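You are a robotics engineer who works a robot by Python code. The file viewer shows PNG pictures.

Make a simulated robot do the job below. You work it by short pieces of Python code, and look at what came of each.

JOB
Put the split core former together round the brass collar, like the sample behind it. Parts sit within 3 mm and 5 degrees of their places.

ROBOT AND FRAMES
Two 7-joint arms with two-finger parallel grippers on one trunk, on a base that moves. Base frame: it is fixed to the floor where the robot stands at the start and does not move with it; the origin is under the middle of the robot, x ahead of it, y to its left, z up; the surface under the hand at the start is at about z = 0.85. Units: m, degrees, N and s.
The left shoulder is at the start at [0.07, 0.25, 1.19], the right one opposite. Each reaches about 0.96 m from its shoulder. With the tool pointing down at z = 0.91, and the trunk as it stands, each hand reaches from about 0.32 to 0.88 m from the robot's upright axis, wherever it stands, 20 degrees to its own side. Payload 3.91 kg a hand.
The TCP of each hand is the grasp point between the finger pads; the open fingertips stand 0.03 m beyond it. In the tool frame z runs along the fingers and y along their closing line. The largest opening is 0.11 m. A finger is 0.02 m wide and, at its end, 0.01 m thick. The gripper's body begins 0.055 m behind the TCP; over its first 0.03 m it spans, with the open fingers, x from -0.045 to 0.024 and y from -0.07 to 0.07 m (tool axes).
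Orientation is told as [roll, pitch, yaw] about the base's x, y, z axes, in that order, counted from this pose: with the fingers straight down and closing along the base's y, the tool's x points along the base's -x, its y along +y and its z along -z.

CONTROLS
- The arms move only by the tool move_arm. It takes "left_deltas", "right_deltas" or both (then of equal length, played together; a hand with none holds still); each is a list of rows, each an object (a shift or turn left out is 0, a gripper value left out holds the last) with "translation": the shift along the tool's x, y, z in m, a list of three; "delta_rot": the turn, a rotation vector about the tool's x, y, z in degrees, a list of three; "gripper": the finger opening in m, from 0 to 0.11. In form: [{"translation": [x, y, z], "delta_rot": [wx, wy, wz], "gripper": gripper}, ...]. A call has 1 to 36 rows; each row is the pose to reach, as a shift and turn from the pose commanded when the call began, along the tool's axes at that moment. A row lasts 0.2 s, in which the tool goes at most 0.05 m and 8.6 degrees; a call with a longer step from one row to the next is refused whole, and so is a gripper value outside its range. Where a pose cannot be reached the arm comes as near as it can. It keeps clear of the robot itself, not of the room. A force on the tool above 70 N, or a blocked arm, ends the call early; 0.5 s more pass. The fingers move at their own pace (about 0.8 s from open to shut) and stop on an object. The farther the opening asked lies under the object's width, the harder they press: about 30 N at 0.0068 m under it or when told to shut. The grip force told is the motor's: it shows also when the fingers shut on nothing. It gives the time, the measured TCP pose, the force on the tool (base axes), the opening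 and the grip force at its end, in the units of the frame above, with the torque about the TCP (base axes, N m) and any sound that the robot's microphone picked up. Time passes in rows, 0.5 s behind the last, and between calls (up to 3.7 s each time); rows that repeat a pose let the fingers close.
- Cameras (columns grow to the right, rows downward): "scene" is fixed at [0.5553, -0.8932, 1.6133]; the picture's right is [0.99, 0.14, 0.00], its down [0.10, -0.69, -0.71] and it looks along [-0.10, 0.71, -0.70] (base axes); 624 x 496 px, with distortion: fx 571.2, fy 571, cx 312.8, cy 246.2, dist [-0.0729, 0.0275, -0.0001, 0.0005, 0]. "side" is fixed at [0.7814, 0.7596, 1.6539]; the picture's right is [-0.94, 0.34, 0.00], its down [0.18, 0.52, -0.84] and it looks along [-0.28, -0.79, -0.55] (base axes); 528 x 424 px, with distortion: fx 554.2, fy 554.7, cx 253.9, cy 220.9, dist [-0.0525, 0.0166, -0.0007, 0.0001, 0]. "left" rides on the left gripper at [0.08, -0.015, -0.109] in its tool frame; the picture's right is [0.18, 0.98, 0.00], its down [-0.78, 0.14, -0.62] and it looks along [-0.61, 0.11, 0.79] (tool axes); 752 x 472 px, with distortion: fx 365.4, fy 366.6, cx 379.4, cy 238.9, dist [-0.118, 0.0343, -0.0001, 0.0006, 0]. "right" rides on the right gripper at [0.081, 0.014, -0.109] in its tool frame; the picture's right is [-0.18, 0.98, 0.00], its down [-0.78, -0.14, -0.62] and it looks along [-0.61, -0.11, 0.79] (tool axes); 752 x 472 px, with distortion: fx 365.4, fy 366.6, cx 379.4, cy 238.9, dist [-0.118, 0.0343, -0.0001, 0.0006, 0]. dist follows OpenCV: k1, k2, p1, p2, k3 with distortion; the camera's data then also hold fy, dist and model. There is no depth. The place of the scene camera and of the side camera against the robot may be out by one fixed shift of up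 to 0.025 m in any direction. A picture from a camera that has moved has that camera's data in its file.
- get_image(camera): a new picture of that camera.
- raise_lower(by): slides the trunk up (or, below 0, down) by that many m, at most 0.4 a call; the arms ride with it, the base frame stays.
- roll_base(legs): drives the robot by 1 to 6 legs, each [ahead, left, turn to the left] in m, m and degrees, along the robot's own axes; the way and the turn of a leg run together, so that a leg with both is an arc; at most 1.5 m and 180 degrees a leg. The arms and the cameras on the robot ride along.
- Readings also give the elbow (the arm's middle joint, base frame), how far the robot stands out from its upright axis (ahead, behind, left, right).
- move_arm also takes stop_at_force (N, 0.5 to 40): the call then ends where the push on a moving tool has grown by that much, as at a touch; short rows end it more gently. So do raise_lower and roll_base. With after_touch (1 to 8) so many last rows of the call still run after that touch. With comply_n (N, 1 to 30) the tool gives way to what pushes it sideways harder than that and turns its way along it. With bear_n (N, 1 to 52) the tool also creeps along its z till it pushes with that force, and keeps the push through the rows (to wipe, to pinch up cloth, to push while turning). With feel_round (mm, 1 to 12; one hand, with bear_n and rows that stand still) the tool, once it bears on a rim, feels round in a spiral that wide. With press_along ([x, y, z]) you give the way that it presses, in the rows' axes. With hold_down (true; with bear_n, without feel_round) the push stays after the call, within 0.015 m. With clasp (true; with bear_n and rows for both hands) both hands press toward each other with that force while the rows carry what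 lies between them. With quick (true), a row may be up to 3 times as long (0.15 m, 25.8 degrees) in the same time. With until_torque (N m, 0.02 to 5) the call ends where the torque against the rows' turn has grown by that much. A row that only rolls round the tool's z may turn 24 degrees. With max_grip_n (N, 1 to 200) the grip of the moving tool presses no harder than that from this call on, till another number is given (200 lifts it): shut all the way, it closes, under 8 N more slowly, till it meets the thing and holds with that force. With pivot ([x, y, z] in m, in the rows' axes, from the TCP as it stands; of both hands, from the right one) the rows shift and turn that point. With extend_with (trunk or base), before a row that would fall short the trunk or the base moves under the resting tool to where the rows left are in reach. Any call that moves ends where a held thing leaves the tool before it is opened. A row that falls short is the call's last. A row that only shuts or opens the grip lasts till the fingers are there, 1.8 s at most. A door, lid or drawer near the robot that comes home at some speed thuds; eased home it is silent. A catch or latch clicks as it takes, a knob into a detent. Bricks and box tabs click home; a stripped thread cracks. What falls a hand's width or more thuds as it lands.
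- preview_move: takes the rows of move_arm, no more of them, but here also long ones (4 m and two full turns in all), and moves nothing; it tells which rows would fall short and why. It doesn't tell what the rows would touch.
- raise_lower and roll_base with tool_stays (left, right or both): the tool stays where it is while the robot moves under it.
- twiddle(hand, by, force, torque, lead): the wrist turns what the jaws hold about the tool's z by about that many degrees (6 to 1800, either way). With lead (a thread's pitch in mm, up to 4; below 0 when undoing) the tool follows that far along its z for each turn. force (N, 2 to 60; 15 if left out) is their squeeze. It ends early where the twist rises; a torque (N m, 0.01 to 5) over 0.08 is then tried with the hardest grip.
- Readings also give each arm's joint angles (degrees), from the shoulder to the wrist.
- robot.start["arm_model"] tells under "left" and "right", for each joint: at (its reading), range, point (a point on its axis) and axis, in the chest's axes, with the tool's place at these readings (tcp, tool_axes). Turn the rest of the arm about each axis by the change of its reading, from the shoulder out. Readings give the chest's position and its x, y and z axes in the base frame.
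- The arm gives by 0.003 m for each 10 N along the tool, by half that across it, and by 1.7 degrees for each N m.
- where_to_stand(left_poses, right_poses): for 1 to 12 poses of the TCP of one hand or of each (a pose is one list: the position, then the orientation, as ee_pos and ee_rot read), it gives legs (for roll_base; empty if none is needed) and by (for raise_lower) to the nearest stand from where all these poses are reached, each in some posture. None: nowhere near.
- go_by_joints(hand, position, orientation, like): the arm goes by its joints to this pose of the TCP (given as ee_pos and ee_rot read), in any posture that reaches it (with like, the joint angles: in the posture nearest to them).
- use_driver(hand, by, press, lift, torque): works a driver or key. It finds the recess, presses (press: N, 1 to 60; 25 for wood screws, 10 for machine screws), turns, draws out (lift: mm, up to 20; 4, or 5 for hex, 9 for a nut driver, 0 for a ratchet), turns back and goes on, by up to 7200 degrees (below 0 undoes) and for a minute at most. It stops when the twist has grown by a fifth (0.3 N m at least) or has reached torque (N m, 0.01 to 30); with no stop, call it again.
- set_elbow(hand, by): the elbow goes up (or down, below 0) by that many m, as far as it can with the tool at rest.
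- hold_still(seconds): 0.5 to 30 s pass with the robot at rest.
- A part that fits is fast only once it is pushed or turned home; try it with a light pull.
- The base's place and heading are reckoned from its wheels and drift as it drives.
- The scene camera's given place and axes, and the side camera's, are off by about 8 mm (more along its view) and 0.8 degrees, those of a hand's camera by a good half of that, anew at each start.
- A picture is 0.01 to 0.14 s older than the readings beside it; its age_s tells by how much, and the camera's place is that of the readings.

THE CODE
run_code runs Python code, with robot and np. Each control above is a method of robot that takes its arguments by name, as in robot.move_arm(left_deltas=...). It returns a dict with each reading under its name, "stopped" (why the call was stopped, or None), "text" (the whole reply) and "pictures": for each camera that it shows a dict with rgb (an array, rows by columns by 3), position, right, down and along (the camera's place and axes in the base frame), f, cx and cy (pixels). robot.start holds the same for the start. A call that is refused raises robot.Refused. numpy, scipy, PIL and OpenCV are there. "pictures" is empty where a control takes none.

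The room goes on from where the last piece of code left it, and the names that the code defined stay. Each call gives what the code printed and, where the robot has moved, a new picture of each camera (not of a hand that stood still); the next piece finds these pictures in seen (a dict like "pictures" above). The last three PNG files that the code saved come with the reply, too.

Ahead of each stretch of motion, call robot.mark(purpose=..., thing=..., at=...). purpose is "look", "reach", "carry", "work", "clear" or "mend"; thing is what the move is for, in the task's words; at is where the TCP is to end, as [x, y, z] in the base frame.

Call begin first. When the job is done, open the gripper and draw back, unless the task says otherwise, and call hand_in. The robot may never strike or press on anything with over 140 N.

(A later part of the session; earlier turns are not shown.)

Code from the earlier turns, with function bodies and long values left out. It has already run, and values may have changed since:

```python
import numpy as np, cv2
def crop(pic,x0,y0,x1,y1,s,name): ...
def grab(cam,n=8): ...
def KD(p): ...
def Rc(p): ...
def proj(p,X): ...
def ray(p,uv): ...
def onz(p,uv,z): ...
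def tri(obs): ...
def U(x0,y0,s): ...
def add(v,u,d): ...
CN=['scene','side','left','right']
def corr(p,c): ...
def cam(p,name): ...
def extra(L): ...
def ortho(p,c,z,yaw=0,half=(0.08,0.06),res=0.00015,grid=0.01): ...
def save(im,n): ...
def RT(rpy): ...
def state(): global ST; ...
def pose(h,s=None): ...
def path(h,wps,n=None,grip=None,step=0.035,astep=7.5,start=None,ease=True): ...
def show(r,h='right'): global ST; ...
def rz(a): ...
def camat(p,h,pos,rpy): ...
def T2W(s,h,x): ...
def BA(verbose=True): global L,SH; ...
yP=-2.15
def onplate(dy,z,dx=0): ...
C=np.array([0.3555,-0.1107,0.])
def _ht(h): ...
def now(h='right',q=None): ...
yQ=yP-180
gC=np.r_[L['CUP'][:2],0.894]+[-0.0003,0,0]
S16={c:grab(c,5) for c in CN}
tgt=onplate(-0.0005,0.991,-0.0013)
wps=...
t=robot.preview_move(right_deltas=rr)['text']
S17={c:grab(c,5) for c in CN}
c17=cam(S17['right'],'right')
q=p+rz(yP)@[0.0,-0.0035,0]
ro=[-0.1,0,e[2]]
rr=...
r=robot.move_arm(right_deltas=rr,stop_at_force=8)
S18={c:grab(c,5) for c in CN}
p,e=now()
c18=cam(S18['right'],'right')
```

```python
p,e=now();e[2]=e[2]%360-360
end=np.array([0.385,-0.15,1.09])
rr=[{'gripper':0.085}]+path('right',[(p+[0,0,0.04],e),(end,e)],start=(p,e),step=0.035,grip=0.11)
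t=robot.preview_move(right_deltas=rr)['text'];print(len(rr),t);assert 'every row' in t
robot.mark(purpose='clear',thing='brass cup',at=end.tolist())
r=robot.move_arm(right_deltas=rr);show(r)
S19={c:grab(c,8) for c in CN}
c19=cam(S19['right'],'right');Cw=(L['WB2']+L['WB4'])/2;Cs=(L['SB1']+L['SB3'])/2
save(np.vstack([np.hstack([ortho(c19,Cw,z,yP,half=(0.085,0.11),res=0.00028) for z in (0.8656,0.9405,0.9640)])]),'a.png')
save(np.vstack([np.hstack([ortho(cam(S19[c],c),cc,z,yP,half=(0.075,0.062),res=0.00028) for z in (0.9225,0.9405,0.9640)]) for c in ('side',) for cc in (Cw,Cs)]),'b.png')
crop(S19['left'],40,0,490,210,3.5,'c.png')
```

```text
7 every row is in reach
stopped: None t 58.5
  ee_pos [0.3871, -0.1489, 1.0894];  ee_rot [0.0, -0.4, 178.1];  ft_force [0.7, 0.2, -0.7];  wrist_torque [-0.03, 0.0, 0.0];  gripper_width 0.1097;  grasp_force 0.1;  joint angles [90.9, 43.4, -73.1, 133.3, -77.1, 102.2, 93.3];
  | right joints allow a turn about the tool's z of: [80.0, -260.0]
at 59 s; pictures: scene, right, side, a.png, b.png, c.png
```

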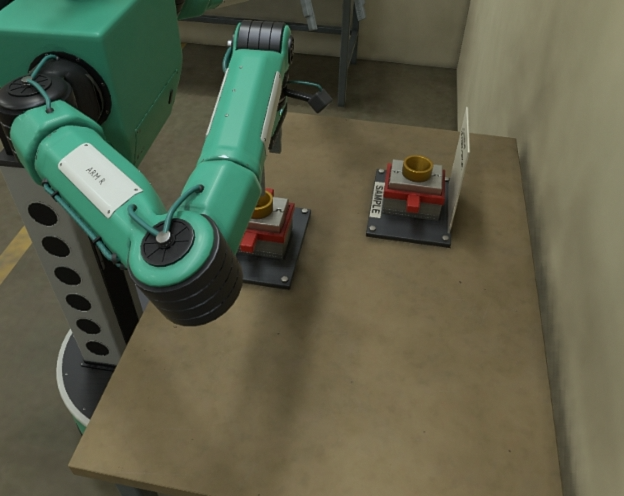

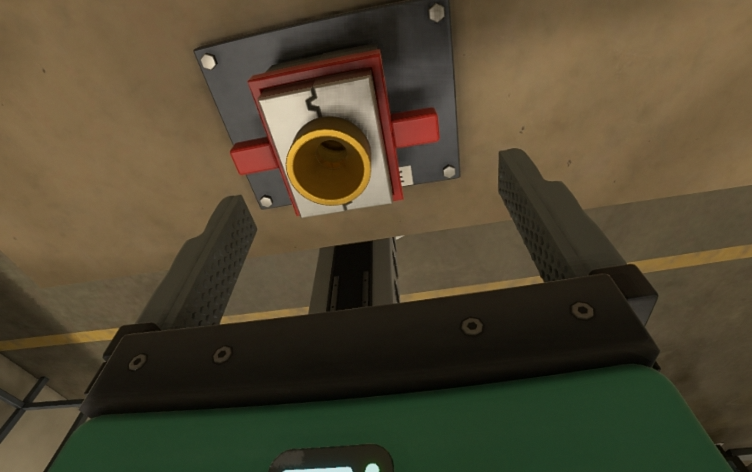

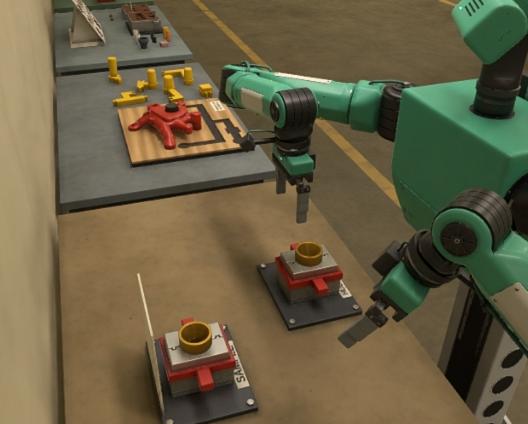

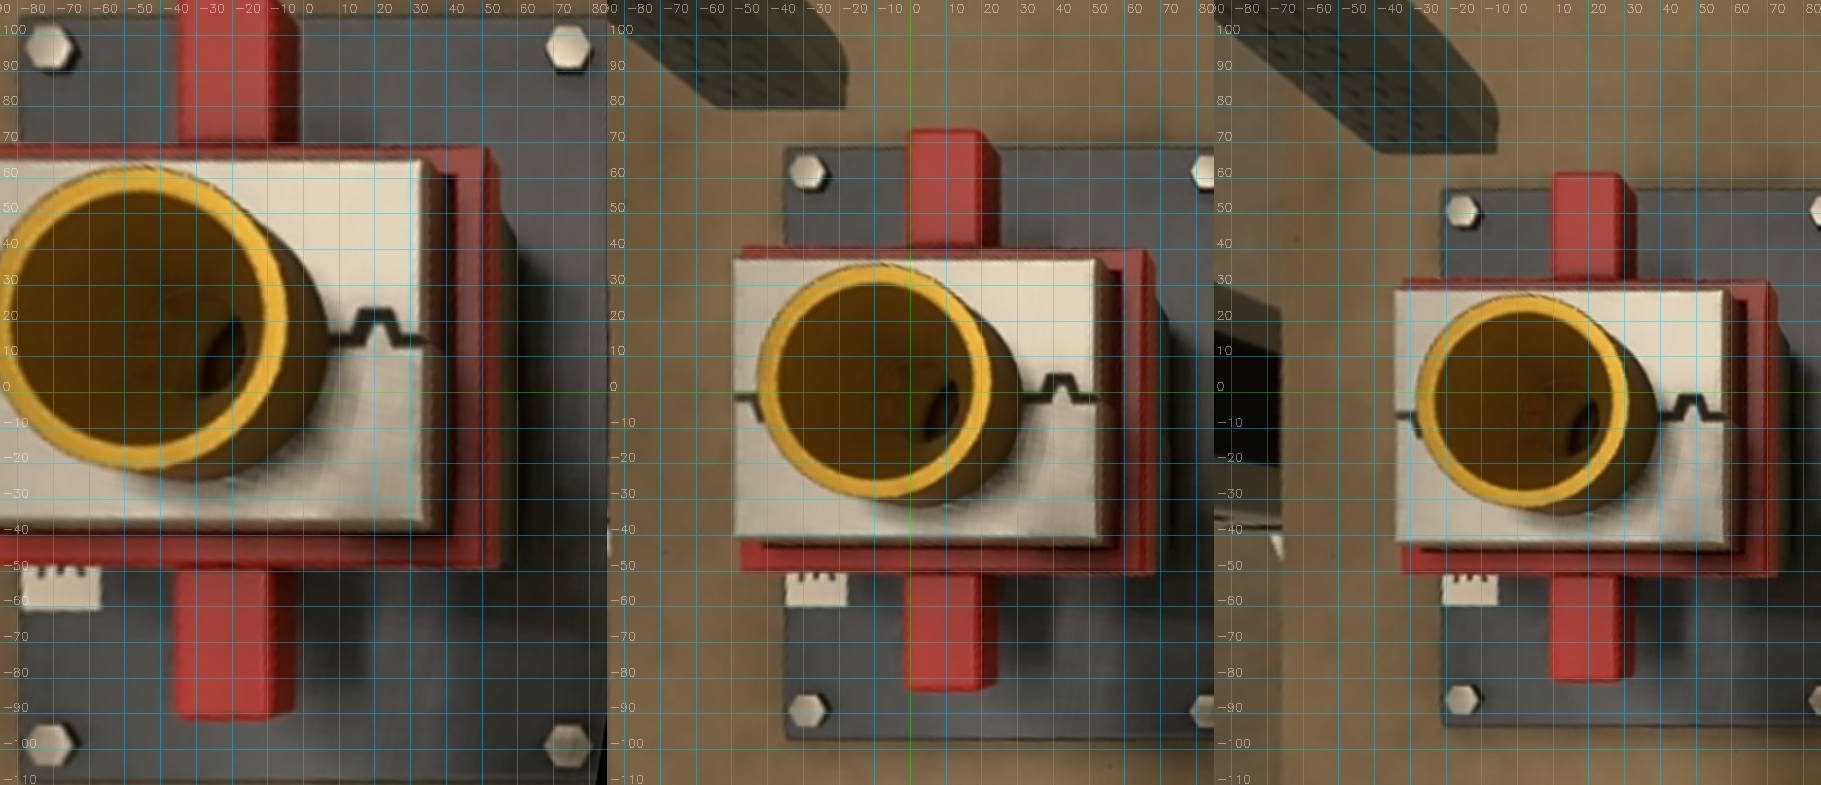

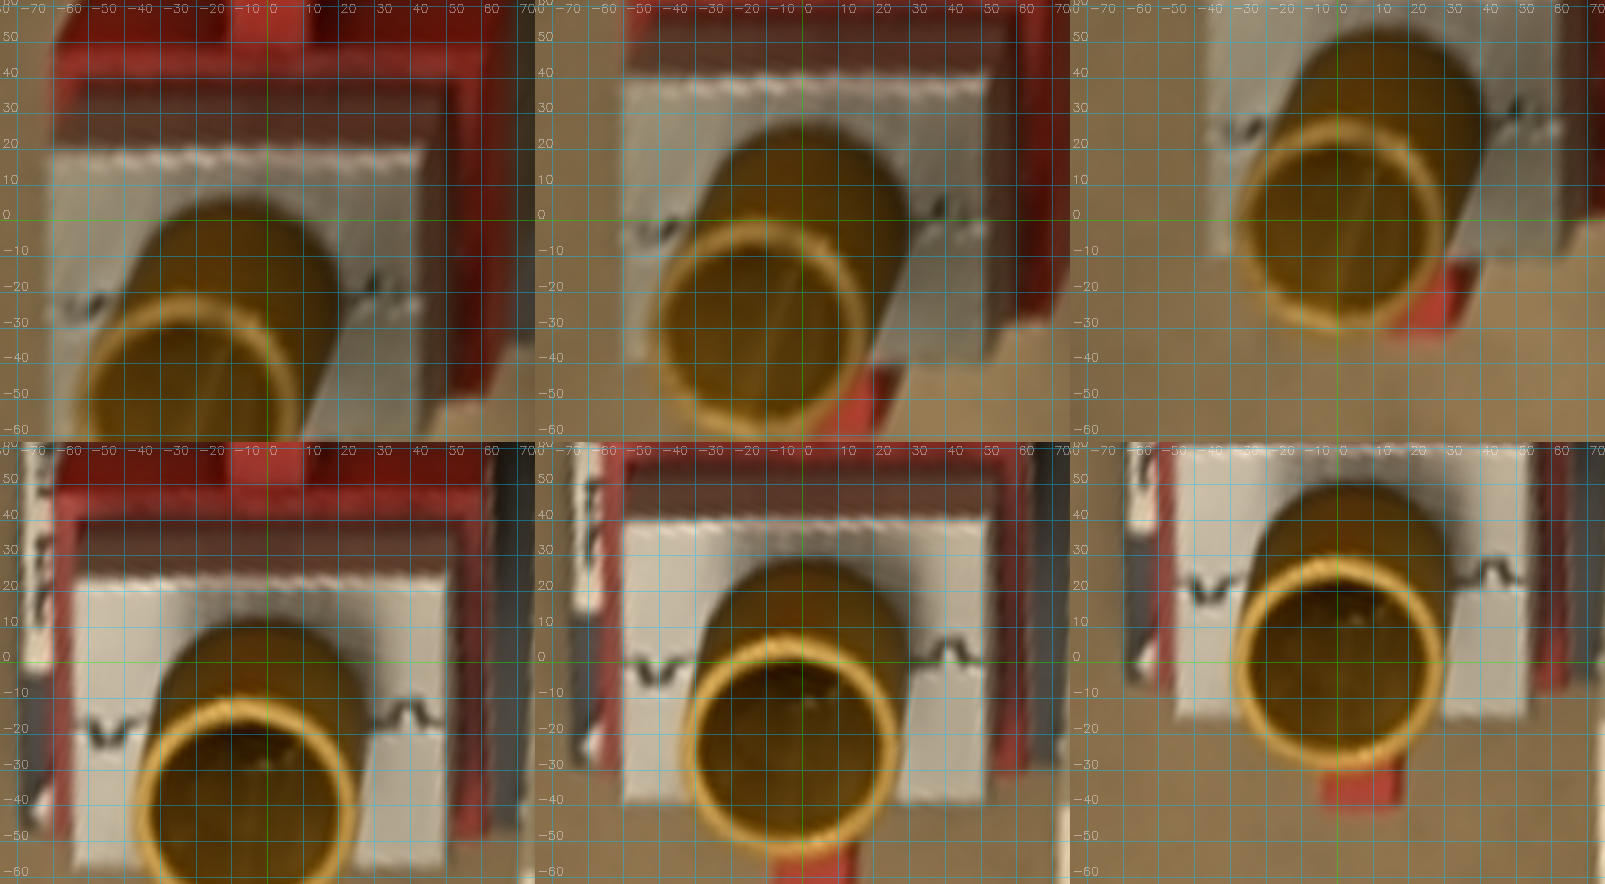

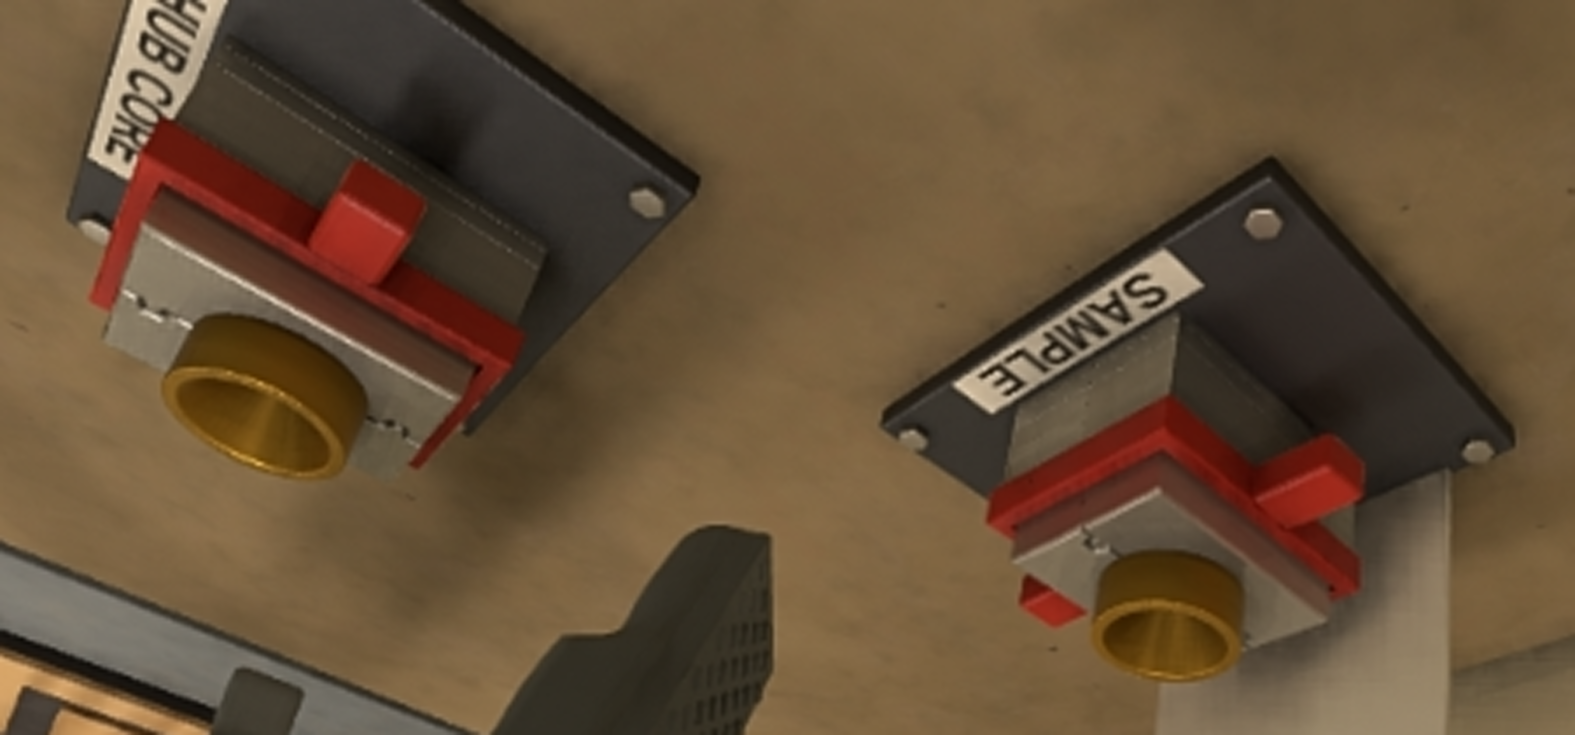

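Request:
hand_in()

```text
Handed in.
```

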